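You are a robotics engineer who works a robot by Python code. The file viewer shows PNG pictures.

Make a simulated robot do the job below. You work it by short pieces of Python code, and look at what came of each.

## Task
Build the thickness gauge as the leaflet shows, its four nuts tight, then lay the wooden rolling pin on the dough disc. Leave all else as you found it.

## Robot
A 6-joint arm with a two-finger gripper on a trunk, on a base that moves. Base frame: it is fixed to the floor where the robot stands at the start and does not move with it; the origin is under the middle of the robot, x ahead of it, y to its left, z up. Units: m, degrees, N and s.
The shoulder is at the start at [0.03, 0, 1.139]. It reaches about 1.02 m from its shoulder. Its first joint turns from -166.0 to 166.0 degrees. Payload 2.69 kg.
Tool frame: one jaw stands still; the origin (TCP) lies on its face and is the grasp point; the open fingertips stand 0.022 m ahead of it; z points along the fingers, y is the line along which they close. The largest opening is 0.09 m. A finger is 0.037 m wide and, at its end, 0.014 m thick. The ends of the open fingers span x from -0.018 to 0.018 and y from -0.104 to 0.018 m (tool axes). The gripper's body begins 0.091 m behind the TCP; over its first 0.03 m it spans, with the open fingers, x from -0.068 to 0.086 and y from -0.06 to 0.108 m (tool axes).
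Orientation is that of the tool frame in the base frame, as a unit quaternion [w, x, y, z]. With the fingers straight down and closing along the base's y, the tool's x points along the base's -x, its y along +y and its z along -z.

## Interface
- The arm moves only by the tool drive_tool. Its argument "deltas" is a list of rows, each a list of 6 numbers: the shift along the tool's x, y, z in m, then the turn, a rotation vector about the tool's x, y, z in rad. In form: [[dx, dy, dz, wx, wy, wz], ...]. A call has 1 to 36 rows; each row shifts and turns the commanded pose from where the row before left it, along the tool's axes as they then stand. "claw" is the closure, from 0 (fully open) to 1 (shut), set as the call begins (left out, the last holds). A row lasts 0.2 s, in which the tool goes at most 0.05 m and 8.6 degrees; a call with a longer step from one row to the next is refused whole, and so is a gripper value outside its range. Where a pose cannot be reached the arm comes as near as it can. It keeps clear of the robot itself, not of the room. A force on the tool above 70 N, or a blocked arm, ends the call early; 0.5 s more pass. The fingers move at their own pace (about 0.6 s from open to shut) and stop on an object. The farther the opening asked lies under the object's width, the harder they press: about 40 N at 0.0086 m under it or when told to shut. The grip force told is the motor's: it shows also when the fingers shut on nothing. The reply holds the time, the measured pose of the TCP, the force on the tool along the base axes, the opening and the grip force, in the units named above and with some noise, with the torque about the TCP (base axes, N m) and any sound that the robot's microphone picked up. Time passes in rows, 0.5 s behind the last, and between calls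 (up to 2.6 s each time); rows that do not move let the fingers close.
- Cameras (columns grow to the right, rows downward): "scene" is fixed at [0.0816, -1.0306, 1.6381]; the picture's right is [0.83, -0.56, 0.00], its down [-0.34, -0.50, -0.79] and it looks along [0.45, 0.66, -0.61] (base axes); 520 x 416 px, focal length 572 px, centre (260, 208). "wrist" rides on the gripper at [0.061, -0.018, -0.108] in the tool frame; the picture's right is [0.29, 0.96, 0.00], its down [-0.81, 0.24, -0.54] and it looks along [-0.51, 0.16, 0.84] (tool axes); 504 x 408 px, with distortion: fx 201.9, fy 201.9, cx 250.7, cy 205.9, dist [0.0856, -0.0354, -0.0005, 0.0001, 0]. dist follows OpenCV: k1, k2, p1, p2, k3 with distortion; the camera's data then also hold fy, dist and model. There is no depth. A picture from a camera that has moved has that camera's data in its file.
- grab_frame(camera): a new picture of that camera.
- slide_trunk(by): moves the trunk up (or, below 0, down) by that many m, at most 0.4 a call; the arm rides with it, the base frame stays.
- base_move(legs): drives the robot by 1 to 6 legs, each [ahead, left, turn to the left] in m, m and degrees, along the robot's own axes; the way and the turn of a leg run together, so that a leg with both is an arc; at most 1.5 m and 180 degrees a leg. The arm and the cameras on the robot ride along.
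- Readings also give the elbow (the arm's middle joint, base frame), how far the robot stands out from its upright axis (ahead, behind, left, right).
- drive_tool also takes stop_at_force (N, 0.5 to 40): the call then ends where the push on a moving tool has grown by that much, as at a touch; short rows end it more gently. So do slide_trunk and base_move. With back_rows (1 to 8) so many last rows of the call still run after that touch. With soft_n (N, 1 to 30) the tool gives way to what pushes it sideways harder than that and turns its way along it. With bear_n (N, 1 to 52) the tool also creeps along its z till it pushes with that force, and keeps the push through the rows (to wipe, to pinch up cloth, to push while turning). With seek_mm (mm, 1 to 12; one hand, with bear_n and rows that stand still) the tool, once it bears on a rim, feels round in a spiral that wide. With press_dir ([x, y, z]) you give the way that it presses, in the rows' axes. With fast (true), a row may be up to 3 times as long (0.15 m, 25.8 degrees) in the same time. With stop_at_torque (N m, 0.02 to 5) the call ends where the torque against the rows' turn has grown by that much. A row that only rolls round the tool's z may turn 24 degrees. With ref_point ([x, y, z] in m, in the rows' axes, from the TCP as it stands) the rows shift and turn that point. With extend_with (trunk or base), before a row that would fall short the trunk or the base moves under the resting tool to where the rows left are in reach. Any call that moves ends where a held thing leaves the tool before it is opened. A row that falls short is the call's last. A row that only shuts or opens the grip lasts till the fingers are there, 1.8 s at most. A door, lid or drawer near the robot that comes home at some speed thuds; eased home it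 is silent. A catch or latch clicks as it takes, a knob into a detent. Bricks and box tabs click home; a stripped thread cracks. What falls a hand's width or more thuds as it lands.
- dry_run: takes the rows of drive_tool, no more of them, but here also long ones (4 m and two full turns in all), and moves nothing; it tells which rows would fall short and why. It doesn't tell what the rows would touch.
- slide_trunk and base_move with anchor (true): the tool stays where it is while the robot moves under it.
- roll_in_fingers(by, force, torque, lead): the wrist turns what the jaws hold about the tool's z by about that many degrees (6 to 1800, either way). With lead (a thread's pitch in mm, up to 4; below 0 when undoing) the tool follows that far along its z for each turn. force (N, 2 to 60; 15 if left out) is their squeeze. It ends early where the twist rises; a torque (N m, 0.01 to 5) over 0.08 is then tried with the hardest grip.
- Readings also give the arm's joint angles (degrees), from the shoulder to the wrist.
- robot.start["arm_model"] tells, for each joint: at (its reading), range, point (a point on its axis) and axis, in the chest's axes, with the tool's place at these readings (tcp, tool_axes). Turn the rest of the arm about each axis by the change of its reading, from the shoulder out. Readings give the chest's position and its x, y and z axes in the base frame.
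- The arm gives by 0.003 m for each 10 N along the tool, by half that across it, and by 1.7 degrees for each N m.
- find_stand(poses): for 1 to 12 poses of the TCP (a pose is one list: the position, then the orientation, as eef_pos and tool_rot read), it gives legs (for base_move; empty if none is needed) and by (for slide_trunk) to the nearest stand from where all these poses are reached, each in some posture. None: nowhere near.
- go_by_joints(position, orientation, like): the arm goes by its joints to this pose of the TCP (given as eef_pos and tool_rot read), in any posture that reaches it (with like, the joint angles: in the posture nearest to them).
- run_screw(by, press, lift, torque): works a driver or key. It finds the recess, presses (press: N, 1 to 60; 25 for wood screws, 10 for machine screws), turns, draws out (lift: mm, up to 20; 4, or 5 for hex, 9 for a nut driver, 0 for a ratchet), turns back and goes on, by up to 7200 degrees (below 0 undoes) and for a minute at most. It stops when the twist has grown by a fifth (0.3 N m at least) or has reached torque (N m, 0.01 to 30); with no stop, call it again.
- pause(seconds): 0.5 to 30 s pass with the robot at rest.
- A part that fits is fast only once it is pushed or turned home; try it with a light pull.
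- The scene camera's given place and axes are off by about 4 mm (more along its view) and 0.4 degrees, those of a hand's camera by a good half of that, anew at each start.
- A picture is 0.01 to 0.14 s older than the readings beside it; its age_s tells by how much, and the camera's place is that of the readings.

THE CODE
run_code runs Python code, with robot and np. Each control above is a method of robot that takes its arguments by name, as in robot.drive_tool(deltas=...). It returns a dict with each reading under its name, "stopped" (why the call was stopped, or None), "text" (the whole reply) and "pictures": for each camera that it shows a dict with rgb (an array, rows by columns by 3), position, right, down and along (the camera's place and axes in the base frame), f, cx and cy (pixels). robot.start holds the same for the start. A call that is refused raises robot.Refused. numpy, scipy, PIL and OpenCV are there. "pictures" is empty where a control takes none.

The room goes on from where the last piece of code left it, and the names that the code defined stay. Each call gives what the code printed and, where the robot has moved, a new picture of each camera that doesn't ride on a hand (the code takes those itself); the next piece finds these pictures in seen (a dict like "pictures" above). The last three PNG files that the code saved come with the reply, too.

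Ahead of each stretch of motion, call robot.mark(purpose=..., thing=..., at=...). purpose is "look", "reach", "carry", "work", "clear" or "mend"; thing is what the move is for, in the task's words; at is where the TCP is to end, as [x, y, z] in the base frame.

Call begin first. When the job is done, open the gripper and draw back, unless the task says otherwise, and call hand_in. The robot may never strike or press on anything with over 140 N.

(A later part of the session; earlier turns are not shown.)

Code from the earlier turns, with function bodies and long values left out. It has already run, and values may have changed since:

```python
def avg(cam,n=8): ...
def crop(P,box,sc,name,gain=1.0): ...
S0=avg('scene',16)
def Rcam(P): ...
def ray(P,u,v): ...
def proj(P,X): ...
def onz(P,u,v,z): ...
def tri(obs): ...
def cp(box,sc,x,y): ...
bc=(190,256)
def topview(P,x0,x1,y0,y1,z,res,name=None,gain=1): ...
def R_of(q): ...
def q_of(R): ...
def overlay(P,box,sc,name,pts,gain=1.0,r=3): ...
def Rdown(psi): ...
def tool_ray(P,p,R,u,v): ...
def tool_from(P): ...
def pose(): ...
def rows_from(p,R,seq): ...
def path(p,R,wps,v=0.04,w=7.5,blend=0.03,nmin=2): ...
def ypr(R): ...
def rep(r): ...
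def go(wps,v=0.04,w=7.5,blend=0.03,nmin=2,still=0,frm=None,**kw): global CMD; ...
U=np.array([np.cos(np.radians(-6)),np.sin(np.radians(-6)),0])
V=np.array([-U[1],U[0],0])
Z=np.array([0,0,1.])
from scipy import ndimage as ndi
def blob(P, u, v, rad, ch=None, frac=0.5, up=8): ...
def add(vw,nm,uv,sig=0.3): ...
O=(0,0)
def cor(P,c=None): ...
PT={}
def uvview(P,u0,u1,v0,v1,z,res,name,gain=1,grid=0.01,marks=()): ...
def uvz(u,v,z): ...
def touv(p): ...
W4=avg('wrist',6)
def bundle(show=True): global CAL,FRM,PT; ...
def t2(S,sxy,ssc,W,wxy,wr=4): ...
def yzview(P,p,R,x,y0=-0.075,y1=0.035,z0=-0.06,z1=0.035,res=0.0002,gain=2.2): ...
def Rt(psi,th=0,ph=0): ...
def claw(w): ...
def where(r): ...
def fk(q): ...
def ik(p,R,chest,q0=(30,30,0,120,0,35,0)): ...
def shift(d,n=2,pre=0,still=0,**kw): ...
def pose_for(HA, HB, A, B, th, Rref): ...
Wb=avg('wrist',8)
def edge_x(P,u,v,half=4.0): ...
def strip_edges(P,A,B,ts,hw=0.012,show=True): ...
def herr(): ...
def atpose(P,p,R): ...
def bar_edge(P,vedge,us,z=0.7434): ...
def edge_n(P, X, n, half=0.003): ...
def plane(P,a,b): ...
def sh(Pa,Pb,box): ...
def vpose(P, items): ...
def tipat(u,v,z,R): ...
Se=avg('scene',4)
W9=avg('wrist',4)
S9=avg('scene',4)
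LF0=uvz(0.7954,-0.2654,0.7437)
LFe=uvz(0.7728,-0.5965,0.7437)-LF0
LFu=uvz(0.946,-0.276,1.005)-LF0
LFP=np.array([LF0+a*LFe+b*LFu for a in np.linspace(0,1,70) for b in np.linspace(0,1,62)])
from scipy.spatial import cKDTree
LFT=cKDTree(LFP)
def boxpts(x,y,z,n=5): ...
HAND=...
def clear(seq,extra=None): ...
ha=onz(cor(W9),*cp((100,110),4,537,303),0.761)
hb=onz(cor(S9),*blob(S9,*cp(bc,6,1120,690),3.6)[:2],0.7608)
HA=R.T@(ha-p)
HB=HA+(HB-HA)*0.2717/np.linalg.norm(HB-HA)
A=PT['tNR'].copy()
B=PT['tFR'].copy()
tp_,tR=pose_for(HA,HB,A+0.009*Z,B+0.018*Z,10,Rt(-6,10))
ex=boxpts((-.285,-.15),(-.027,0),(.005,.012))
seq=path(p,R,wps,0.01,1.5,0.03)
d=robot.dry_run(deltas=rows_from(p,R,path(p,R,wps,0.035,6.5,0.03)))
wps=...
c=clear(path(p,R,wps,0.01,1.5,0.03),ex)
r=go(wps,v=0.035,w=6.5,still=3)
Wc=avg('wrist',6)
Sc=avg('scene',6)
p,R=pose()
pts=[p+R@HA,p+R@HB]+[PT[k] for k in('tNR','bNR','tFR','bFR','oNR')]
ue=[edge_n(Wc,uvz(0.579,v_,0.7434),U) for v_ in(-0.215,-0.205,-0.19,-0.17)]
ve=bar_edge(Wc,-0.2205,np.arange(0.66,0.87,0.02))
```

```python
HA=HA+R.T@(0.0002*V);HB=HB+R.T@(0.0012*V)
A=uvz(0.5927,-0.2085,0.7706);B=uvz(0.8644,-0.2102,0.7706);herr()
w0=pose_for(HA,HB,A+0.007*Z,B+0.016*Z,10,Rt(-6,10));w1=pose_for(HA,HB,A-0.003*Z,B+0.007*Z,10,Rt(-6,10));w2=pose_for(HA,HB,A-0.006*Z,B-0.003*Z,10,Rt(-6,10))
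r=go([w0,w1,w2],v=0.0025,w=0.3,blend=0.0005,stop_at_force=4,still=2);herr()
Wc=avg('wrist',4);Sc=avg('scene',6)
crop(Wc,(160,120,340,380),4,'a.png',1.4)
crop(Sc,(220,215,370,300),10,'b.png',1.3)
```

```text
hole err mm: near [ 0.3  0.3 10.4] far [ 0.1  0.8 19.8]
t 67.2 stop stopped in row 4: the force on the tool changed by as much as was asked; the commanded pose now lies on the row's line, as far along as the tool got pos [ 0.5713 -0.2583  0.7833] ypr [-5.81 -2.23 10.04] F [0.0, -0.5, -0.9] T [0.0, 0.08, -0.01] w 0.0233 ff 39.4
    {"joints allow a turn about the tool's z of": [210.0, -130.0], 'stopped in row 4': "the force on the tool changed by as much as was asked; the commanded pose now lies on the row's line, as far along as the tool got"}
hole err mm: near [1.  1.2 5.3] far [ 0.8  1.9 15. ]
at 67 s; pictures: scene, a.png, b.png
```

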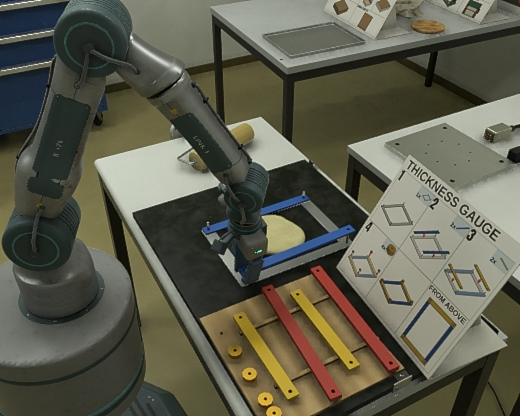

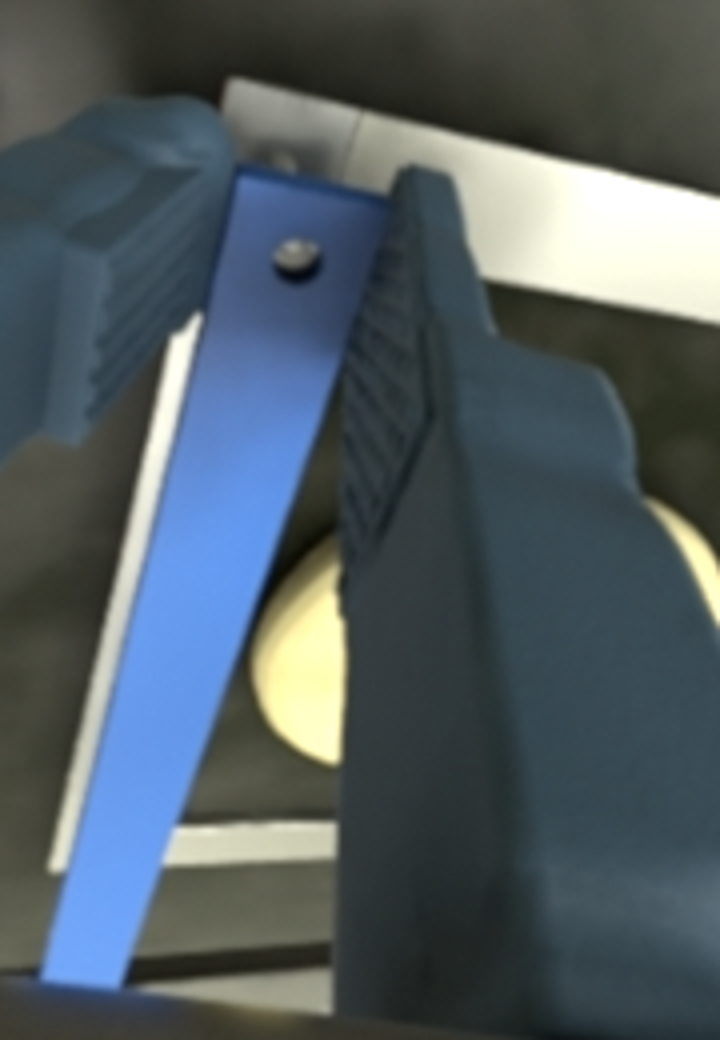

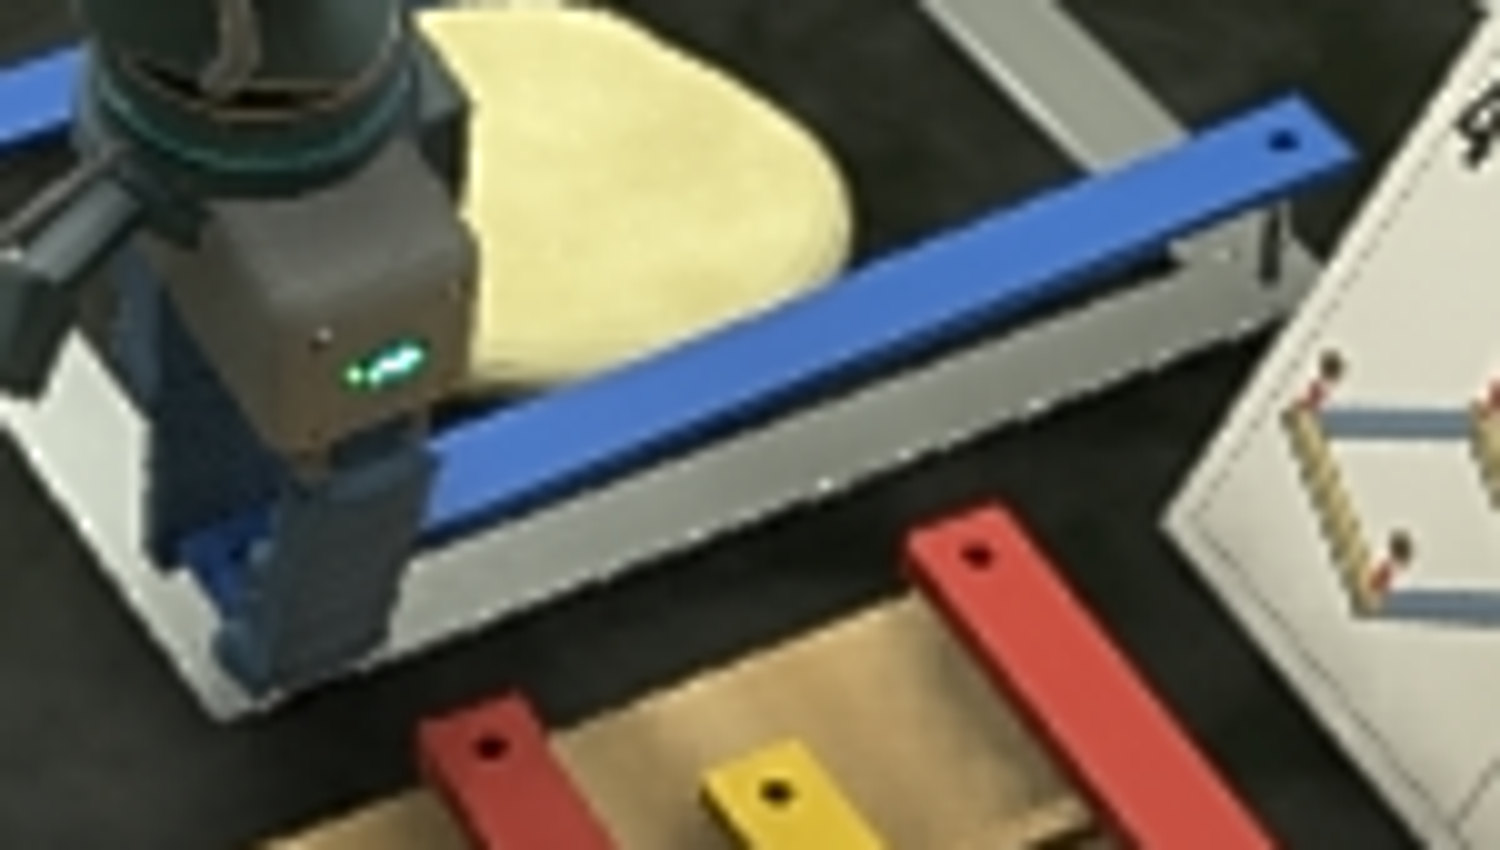

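```python
p,R=pose()
ue=[edge_n(Wc,uvz(0.579,v_,0.7434),U) for v_ in(-0.215,-0.205,-0.19,-0.17)];print(np.round(ue,4))
ve=bar_edge(Wc,-0.2205,np.arange(0.66,0.87,0.02));print(ve,edge_n(Wc,uvz(0.583,-0.2205,0.7434),V))
print([edge_n(Wc,uvz(0.879,v_,0.7434),U,0.008) for v_ in(-0.17,-0.16)],[edge_n(Wb,uvz(0.879,v_,0.7434),U,0.008) for v_ in(-0.07,-0.06)])
print(touv(p+R@HA),touv(p+R@HB))
pts=[p+R@HA]+[p+R@HA+0.00375*(np.cos(a)*U+np.sin(a)*V) for a in np.arange(0,6.28,0.4)]
overlay(cor(Wc),(220,170,250,200),30,'a.png',pts,1.6)
```

```text
[0.5793 0.5792 0.5793 0.5793]
[-220.6 -220.9 -220.9 -221.  -221.3 -221.4 -221.3 -221.5 -221.6 -221.8 -221.7] -0.2201011314293687
[np.float64(0.8805680384541391), np.float64(0.8807451797202533)] [np.float64(0.8812976325042898), np.float64(0.8817317960386787)]
[ 0.5937 -0.2073  0.7759] [ 0.8652 -0.2083  0.7856]
at 67 s; pictures: a.png
```

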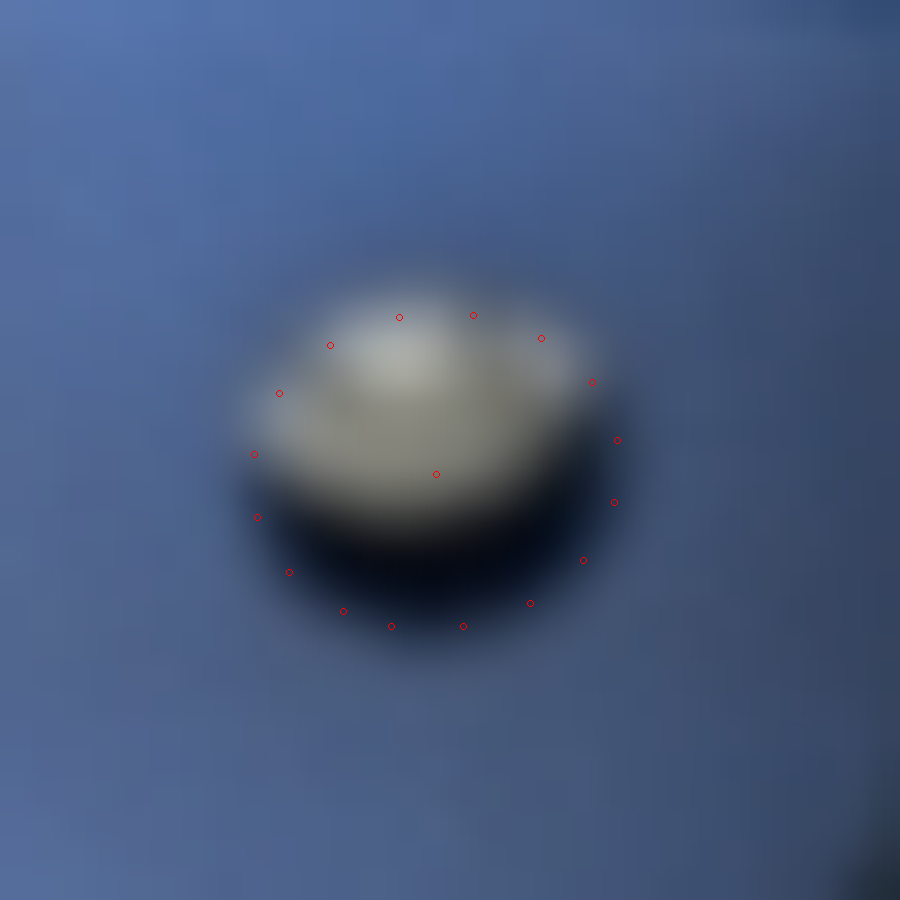

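```python
A=uvz(0.5930,-0.2081,0.7706);B=uvz(0.8647,-0.2096,0.7706)
w0=pose_for(HA,HB,A+0.0053*Z,B+0.015*Z,10,Rt(-6,10));w1=pose_for(HA,HB,A-0.002*Z,B+0.008*Z,10,Rt(-6,10));w2=pose_for(HA,HB,A-0.006*Z,B-0.003*Z,10,Rt(-6,10))
def go2(first,wps,v,w,**kw):
    # one row that only corrects sideways, then the path
    p,R=pose();rows=rows_from(p,R,[first]+path(*first,wps,v,w,0.0005))+[[0.]*6]*2
    return rep(robot.drive_tool(deltas=rows,**kw))
r=go2(w0,[w1,w2],0.0022,0.3,stop_at_force=6);herr()
Wc=avg('wrist',4);Sc=avg('scene',6)
crop(Wc,(160,120,340,380),4,'a.png',1.4)
crop(Sc,(220,215,370,300),10,'b.png',1.3)
```

```text
t 70.2 stop None pos [ 0.5707 -0.2601  0.7727] ypr [-5.94 -0.96 10.07] F [-0.7, -0.4, -0.6] T [0.02, 0.08, 0.02] w 0.0233 ff 38.4
    {'mean force': [0.2, -0.35, -0.94], "joints allow a turn about the tool's z of": [210.0, -130.0]}
hole err mm: near [ 0.1 -1.1 -5.2] far [ 0.  -1.2 -1.6]
at 70 s; pictures: scene, a.png, b.png
```

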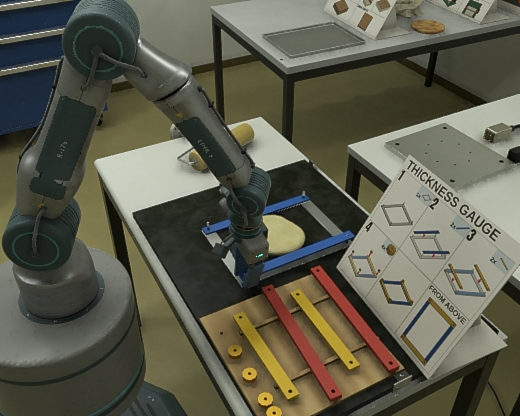

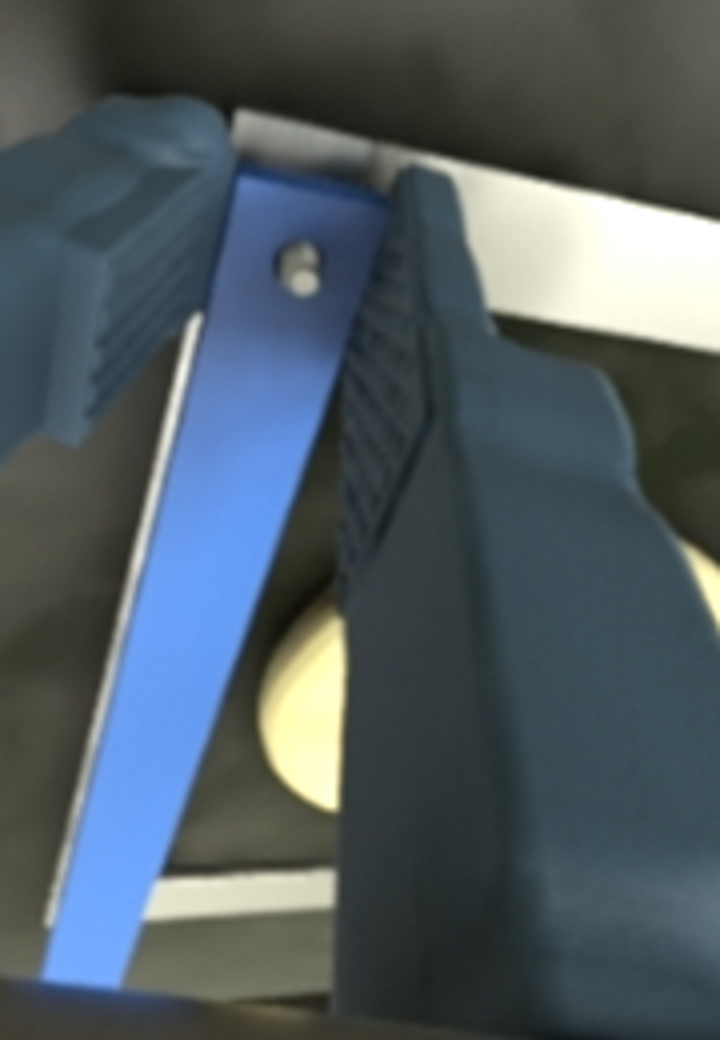

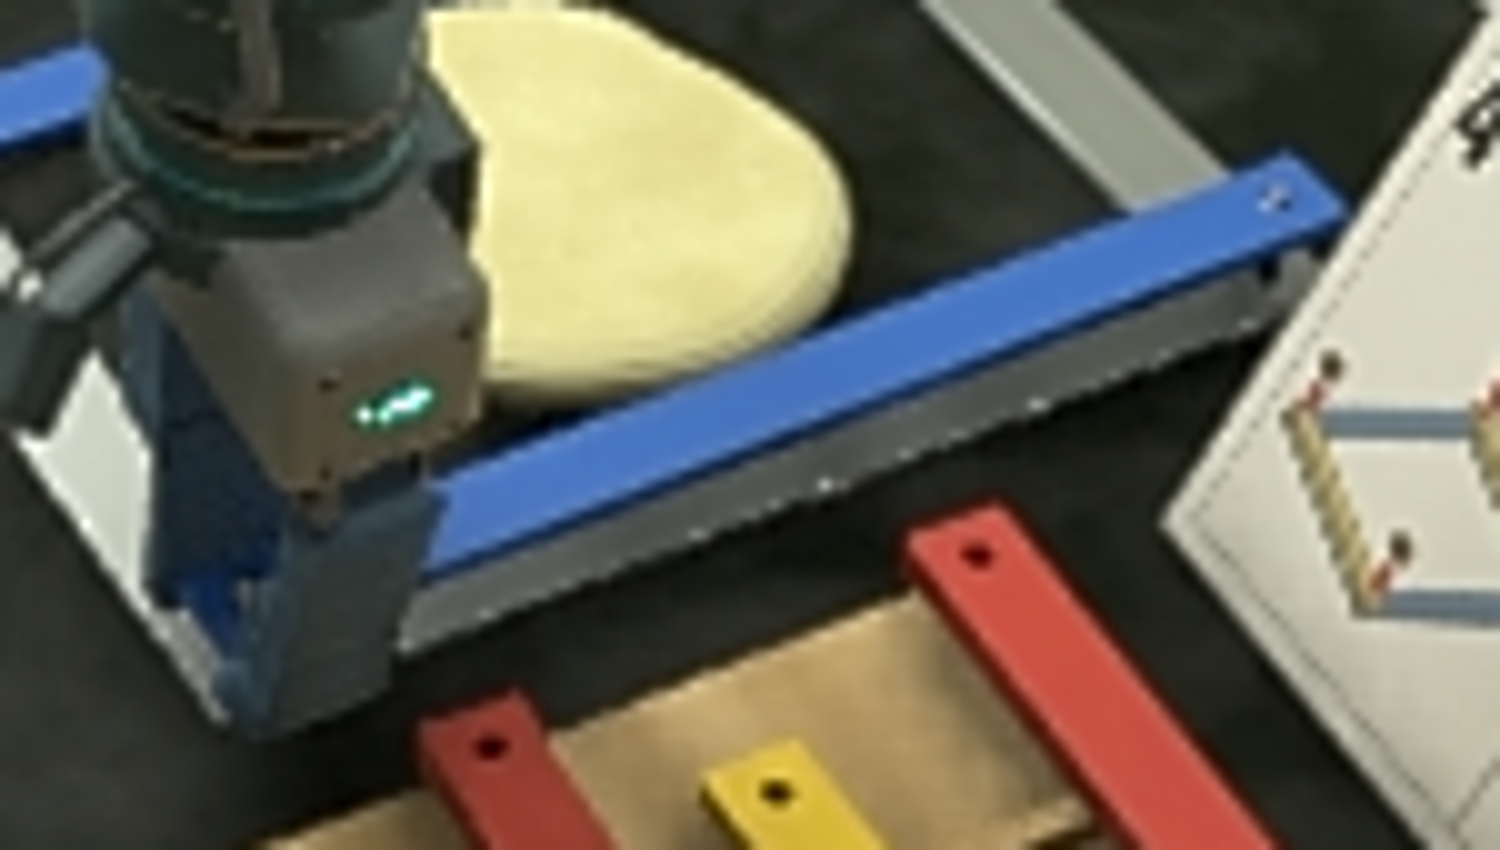

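```python
w3=pose_for(HA,HB,A-0.0108*Z+0.0003*V,B-0.018*Z+0.0003*V,10,Rt(-6,10))
r=go([w3],v=0.003,w=0.7,frm=w2,stop_at_force=6);herr()
robot.mark(purpose='clear',thing='second blue strip',at=[float(x) for x in w3[0]+0.045*Z])
r=shift(0.002*V+0.0005*Z,1,pre=1,still=1,claw=claw(0.033))
p,R=pose()
robot.mark(purpose='reach',thing='yellow strip',at=[float(x) for x in uvz(0.5425,-0.3085,0.769)])
wC=tipat(0.5465,-0.3085,0.773,Rt(-96.3,10))
r=go([(p+0.048*Z,R),(wC[0]+0.022*Z,Rt(-90,10)),wC],v=0.035,w=7.5,blend=0.015,still=2);where(r)
Wd=avg('wrist',6);Sd=avg('scene',6)
uvview(cor(Wd),0.46,0.62,-0.40,-0.26,0.7628,0.00015,'a.png',1.3)
crop(Sd,(190,170,370,330),7,'b.png',1.3)
```

```text
t 71.8 stop None pos [ 0.571  -0.2588  0.7669] ypr [-5.9   1.26  9.84] F [-0.1, 0.0, -0.2] T [0.01, 0.13, 0.0] w 0.0233 ff 39.1
    {"joints allow a turn about the tool's z of": [200.0, -130.0]}
hole err mm: near [  0.    0.2 -10.9] far [ -0.1   0.3 -17.8]
t 72.8 stop None pos [ 0.5711 -0.2568  0.7684] ypr [-5.93  1.34  9.83] F [0.3, -0.1, 1.1] T [-0.04, 0.01, 0.0] w 0.0326 ff 0.1
    {"joints allow a turn about the tool's z of": [200.0, -130.0]}
t 76.5 stop None pos [ 0.5064 -0.3629  0.7937] ypr [-96.27   0.29   9.85] F [-0.8, 0.0, 0.0] T [-0.02, -0.02, -0.05] w 0.0326 ff 0.1
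    {'mean force': [-0.13, -0.29, -0.31], "joints allow a turn about the tool's z of": [130.0, -210.0]}
uv [ 0.5416 -0.3079  0.7937] [ 0.5417 -0.3083  0.7937]
at 77 s; pictures: scene, a.png, b.png
```

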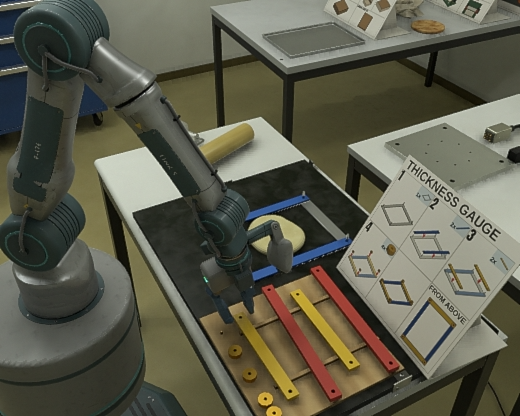

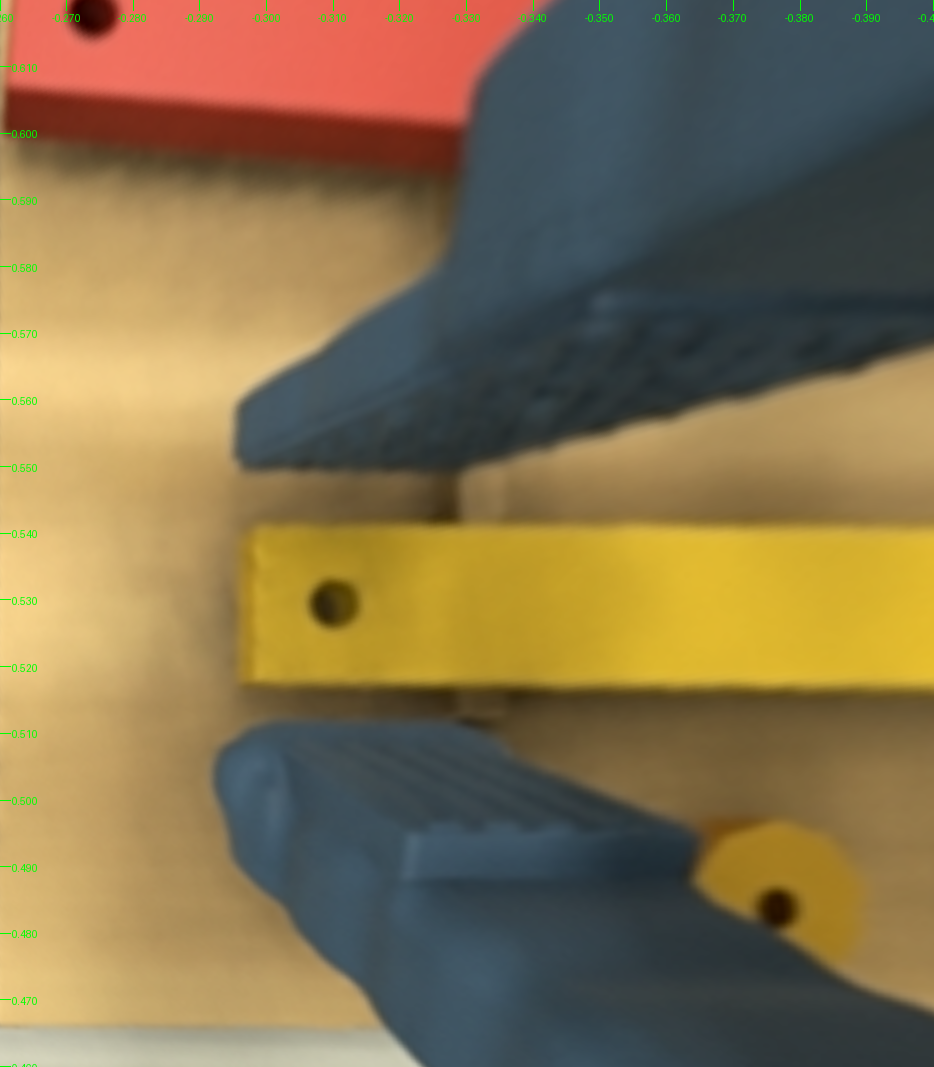

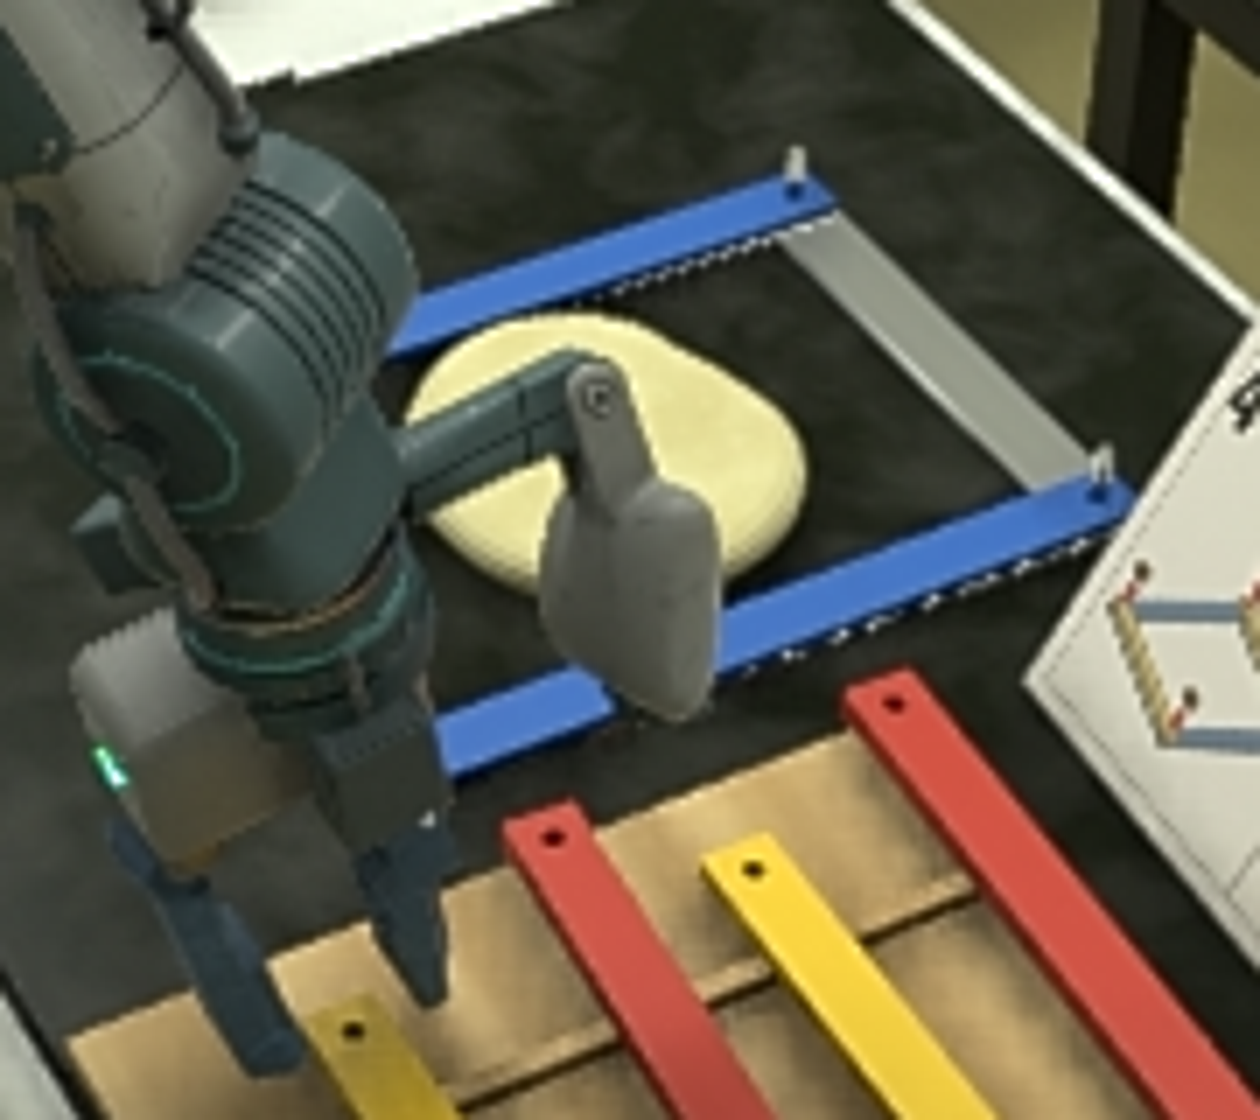

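```python
p,R=pose()
r=go([(uvz(0.5425,-0.3088,0.7715),Rt(-96.3,10))],v=0.005,stop_at_force=5);where(r)
Se2=avg('scene',3);b0=blob(S0,*cp(bc,7,701,946),3.6);b1=blob(Se2,*b0[:2],3.6);print(b0,b1)
if pose()[0][2]<0.774 and np.hypot(b0[0]-b1[0],b0[1]-b1[1])<0.4:
    r=rep(robot.drive_tool(deltas=[[0]*6]*2,claw=claw(0.016)))
W9=avg('wrist',4);crop(W9,(100,110,360,400),4,'a.png',1.3)
S9=avg('scene',4);crop(S9,(190,256,420,416),5,'b.png',1.3)
pts=[]
for k in('FL','FR'):
    for du in(0.012,-0.03,-0.06):
        for dv in(-0.012,0.012): pts.append(PT['b'+k]+du*U+dv*V+0.003*Z)
overlay(cor(Sd),(270,185,360,260),14,'c.png',pts,1.3)
```

```text
t 78.4 stop None pos [ 0.5069 -0.3658  0.7713] ypr [-96.26   0.1   10.16] F [0.6, 0.9, 0.5] T [0.02, -0.01, 0.01] w 0.0326 ff 0.1
    {"joints allow a turn about the tool's z of": [140.0, -200.0]}
uv [ 0.5424 -0.3108  0.7713] [ 0.5429 -0.3089  0.7722]
(np.float64(289.73144601982085), np.float64(390.83684874503376), np.float64(3.343745617149374)) (np.float64(289.7274939771921), np.float64(390.8366711251403), np.float64(3.346719157636645))
t 79.6 stop None pos [ 0.508  -0.3643  0.7722] ypr [-96.28  -0.21   9.73] F [0.5, -0.7, -0.9] T [0.07, -0.02, 0.01] w 0.0234 ff 35.5
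    {'mean force': [-0.12, 0.04, 0.07], "joints allow a turn about the tool's z of": [140.0, -200.0]}
at 80 s; pictures: scene, a.png, b.png, c.png
```

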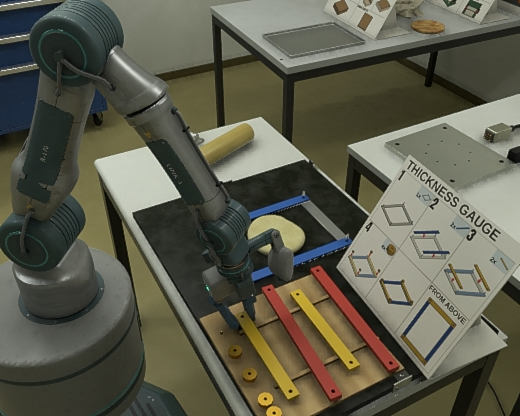

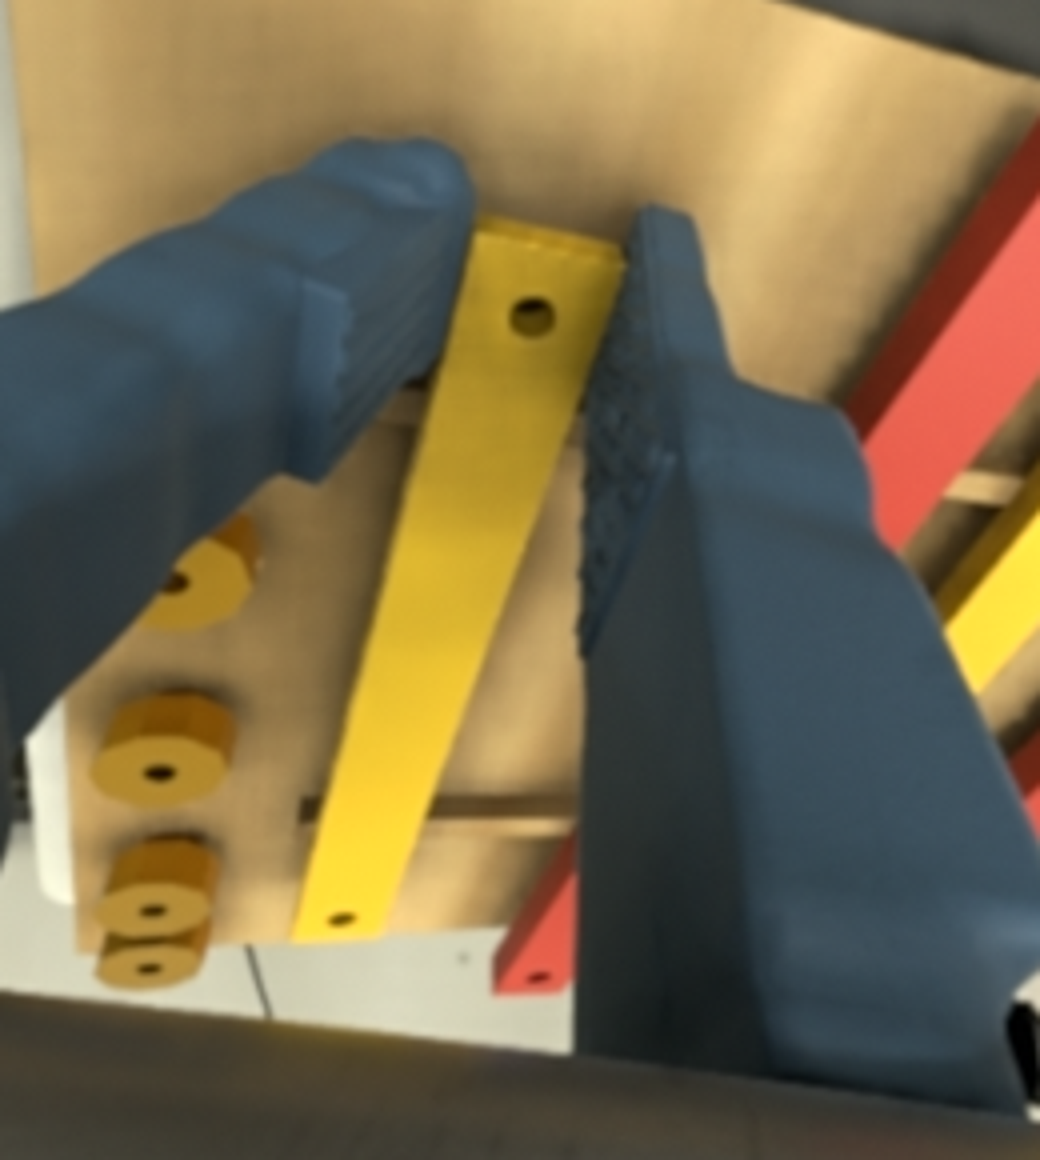

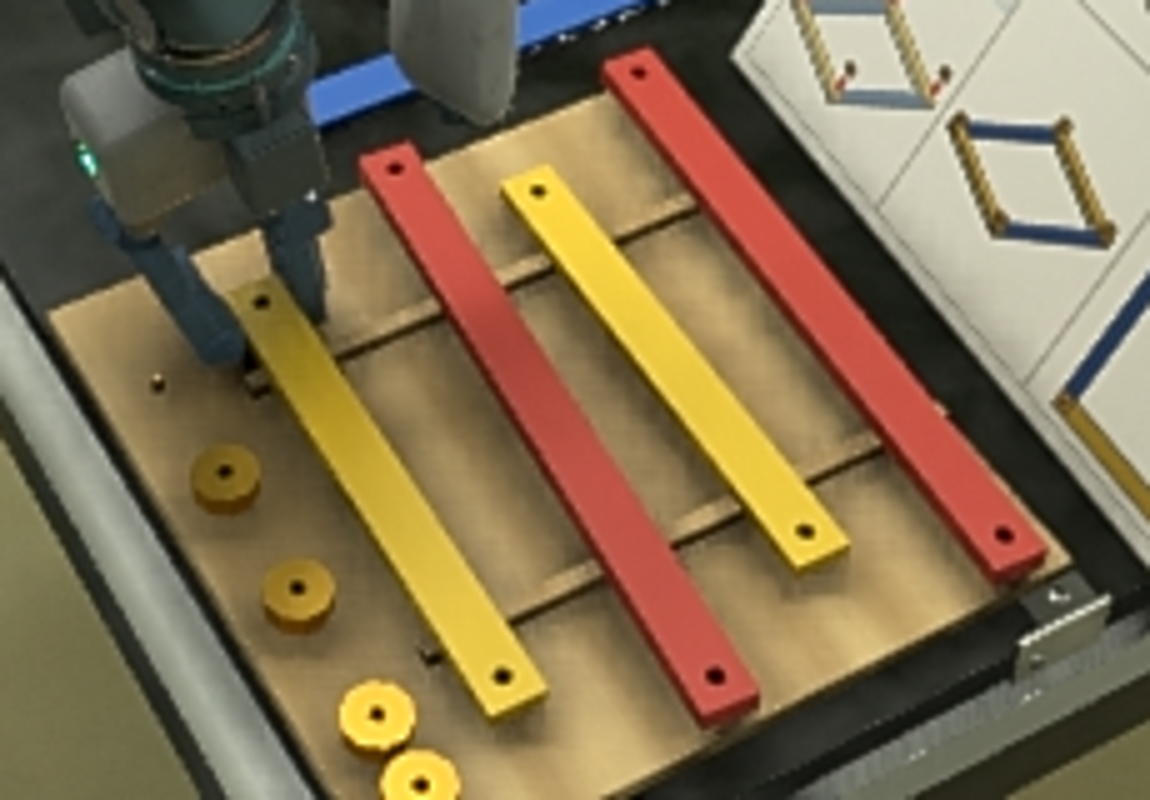

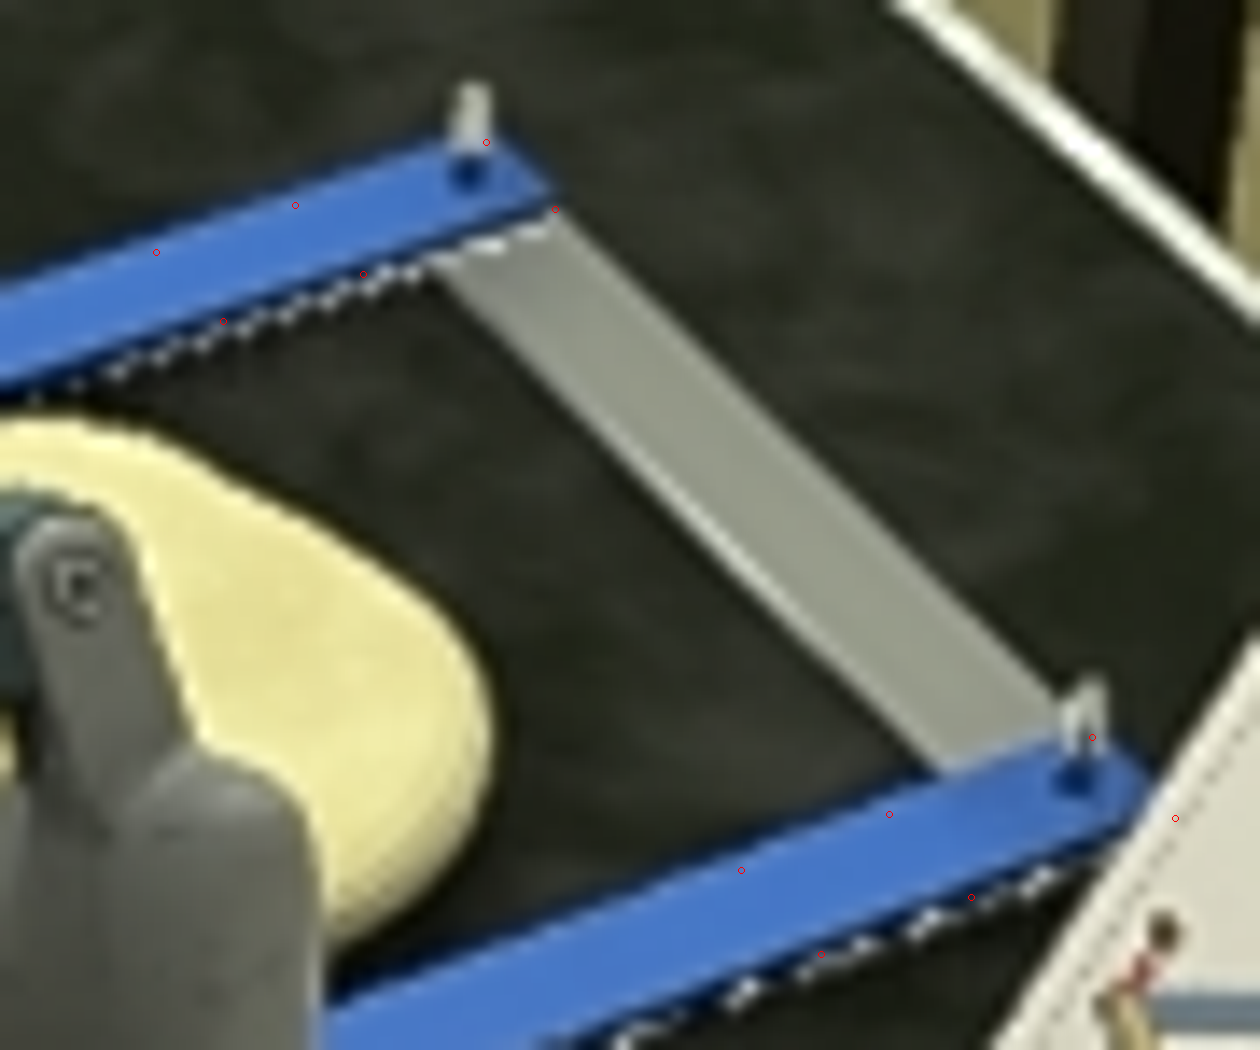

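```python
def blue_h(P,u_,v0):
    # height of the strip's top over the frame from the centre of its bright band
    C=cor(P);hs=np.linspace(-0.02,0.035,221);uv=proj(C,np.array([uvz(u_,v0,0.7434+h) for h in hs]))
    g=ndi.map_coordinates(P['rgb'][...,2],[uv[:,1],uv[:,0]],order=1);b=ndi.map_coordinates(P['rgb'][...,2]-P['rgb'][...,0],[uv[:,1],uv[:,0]],order=1)
    i=np.argmax(b);thr=(g[i]+g[-10:].mean())/2;j=i
    while j<220 and g[j]>thr:j+=1
    return round(hs[j]*1e3,1)
def bar_h(P,u_,v0):
    C=cor(P);hs=np.linspace(0,0.03,121);uv=proj(C,np.array([uvz(u_,v0,0.7434+h) for h in hs]))
    g=ndi.map_coordinates(P['rgb'][...,2],[uv[:,1],uv[:,0]],order=1);thr=(g[0]+g[-10:].mean())/2
    return round(hs[np.argmax(g<thr)]*1e3,1)
print([(u_,round(blue_h(Se,u_,-0.012)-bar_h(S0,u_,-0.012),1)) for u_ in(0.62,0.64,0.66,0.68,0.70,0.72,0.74,0.76)])
print([(u_,round(blue_h(S9,u_,-0.013)-bar_h(S0,u_,-0.013),1)) for u_ in(0.72,0.74,0.76,0.78,0.80,0.82,0.84)])
print([(u_,round(blue_h(S9,u_,-0.209)-bar_h(S0,u_,-0.209),1)) for u_ in(0.75,0.77,0.79,0.81,0.83)])
```

```text
[(0.62, np.float64(5.7)), (0.64, np.float64(5.1)), (0.66, np.float64(5.7)), (0.68, np.float64(4.8)), (0.7, np.float64(5.8)), (0.72, np.float64(5.7)), (0.74, np.float64(5.3)), (0.76, np.float64(5.8))]
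[(0.72, np.float64(5.5)), (0.74, np.float64(5.3)), (0.76, np.float64(5.8)), (0.78, np.float64(6.0)), (0.8, np.float64(6.1)), (0.82, np.float64(5.8)), (0.84, np.float64(6.3))]
[(0.75, np.float64(6.0)), (0.77, np.float64(6.3)), (0.79, np.float64(6.3)), (0.81, np.float64(6.8)), (0.83, np.float64(5.3))]
at 80 s; pictures: none, as the robot has not moved
```

```python
p,R=pose()
ha=onz(cor(W9),*blob(W9,*cp((100,110),4,533,317),10,frac=0.3)[:2],0.7628);hb=onz(cor(W9),*blob(W9,*cp((100,110),4,342,919),5.5,frac=0.4)[:2],0.7628)
HA=R.T@(ha-p);HB=R.T@(hb-p);print(HA,HB,np.linalg.norm(HA-HB))
off=-0.027*U-0.022*V+0.024*Z
tp_,tR=pose_for(HA,HB,PT['tNL']+off,PT['tNR']+off+0.004*Z,10,Rt(-96,9.9))
robot.mark(purpose='carry',thing='yellow strip',at=[float(x) for x in uvz(0.604,-0.012,0.774)])
r=go([(p+0.048*Z,R),(tp_+0.012*Z-0.03*V,tR),(tp_,tR)],v=0.035,blend=0.02,still=3);where(r)
Wb=avg('wrist',8);Sb=avg('scene',8);p,R=pose()
pts=[p+R@HA,p+R@HB]+[PT[k] for k in('tNL','tNR','oNL','oNR')]
overlay(cor(Wb),(140,110,320,370),5,'a.png',pts,1.2)
overlay(cor(Sb),(170,180,290,300),9,'b.png',pts,1.3)
```

```text
[-0.002  -0.0112  0.0076] [-0.1971 -0.0155  0.0077] 0.195203301117944
t 83.3 stop None pos [ 0.5703 -0.0917  0.8054] ypr [-95.23  -1.28  10.38] F [-0.1, -0.4, -0.2] T [0.07, -0.02, 0.01] w 0.0234 ff 35.8
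    {'mean force': [-0.09, 0.27, -0.69], "joints allow a turn about the tool's z of": [60.0, -280.0]}
uv [ 0.5767 -0.0316  0.8054] [ 0.576  -0.0301  0.8048]
at 83 s; pictures: scene, a.png, b.png
```

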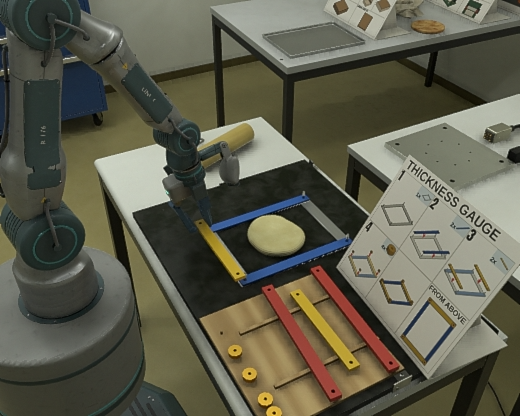

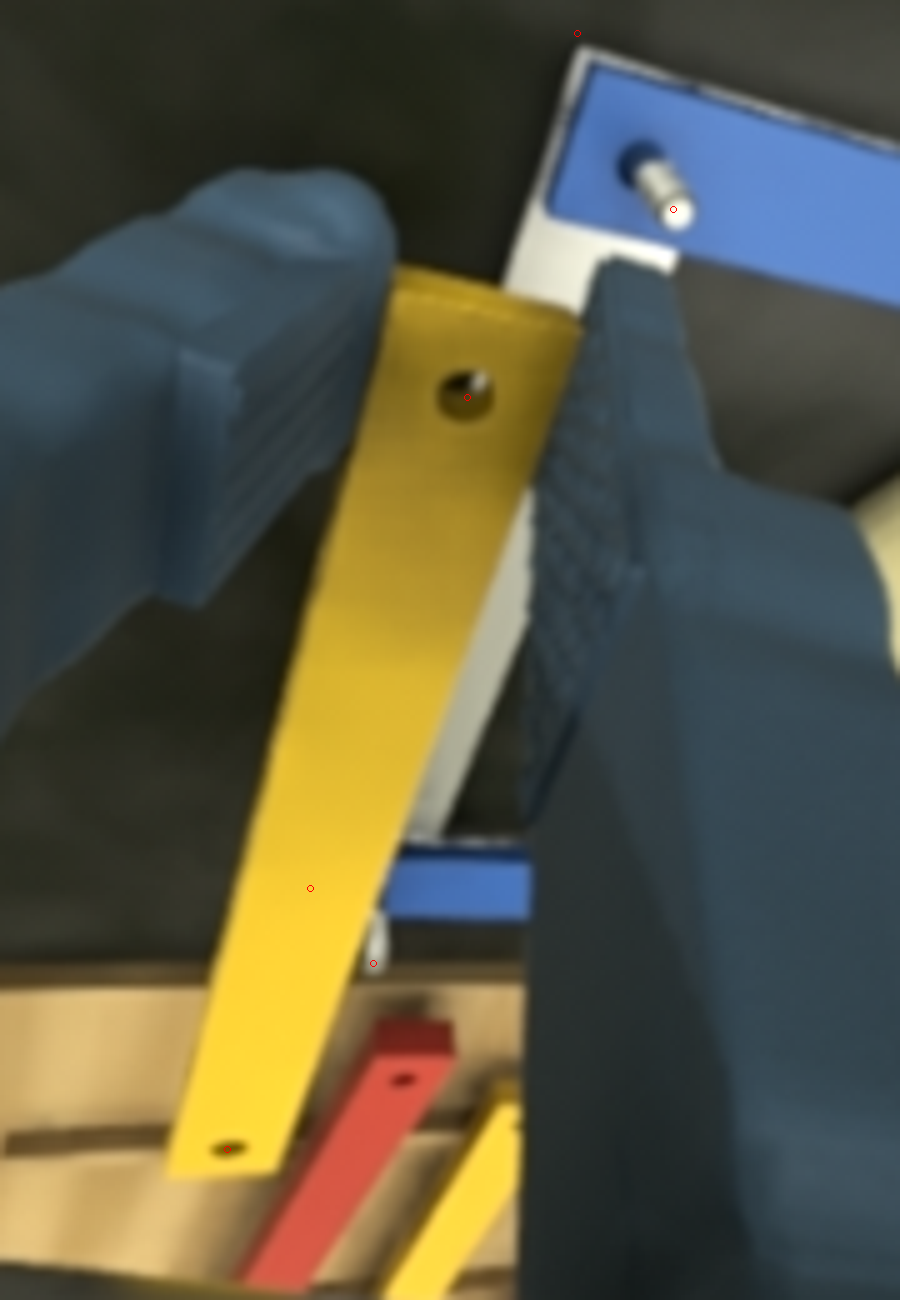

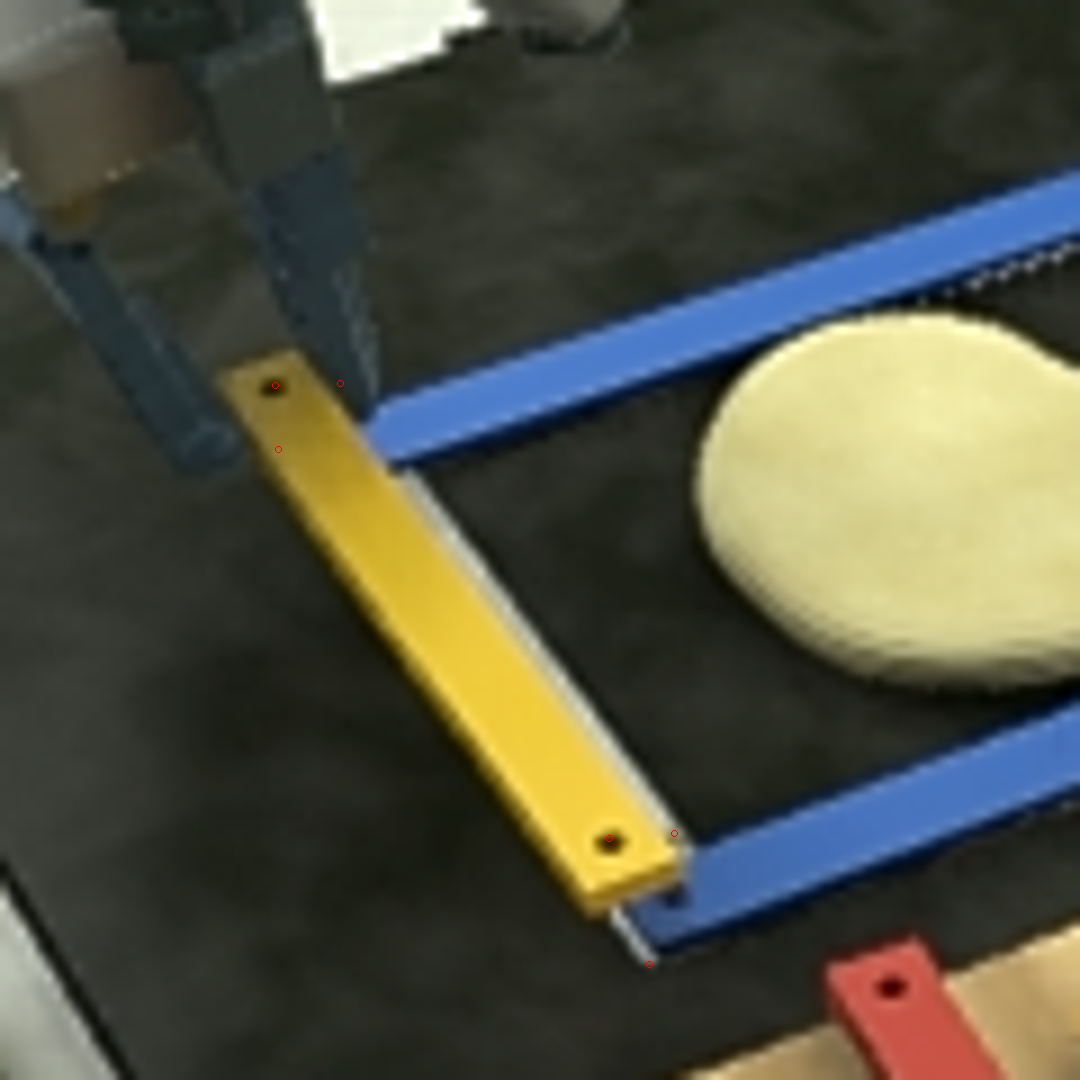

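```python
C=cor(Wb);A=onz(C,*cp((140,110),5,677,214),0.7706);B=onz(C,*cp((140,110),5,375,964),0.7706);print(touv(A),touv(B))
print('ref',[edge_n(Wb,uvz(0.5805,v_,0.7434),U,0.002) for v_ in(-0.03,-0.035)],[edge_n(Wb,uvz(u_,0.0,0.7489),V,0.004) for u_ in(0.62,0.63,0.64)])
tp_,tR=pose_for(HA,HB,A+0.0115*Z,B+0.019*Z,10,Rt(-96,9.9))
r=go([(tp_+0.014*Z,tR),(tp_,tR)],v=0.012,blend=0.004,still=2);where(r);herr()
Wc=avg('wrist',6);p,R=pose()
overlay(cor(Wc),(140,110,320,370),5,'a.png',[p+R@HA,p+R@HB,A,B,PT['oNL'],PT['oNR']],1.3)
for v_ in(-0.07,-0.1,-0.13,-0.16,-0.185):
    try:print(v_,edge_n(Wc,uvz(0.58,v_,0.7434),U,0.0025))
    except Exception as ex:print('-')
print([edge_n(Wc,uvz(u_,0.0,0.7489),V,0.004) for u_ in(0.62,0.63,0.64)])
```

```text
[ 0.5949 -0.0127  0.7706] [ 0.5937 -0.208   0.7706]
ref [np.float64(0.5807153538888639), np.float64(0.580603609140232)] [np.float64(-0.0008055166559934868), np.float64(0.00033171941346923917), np.float64(-0.0009004893131709737)]
t 85.2 stop None pos [ 0.6024 -0.074   0.7903] ypr [-95.16  -2.3    9.52] F [0.5, 0.2, -0.1] T [0.04, 0.02, -0.01] w 0.0234 ff 35.9
    {'mean force': [-0.15, -0.12, -0.2], "joints allow a turn about the tool's z of": [60.0, -280.0]}
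uv [ 0.6068 -0.0107  0.7903] [ 0.6055 -0.0101  0.7898]
hole err mm: near [ 2.1 -0.5 10.4] far [ 2.  -0.2 17.5]
-0.07 0.5811840763049737
-0.1 0.580777201980557
-0.13 0.5804893851028737
-0.16 0.5802289807457689
-0.185 0.5801963341238167
[np.float64(0.002708085681692933), np.float64(-0.0007126626260150955), np.float64(-0.0008276770334213443)]
at 85 s; pictures: scene, a.png
```

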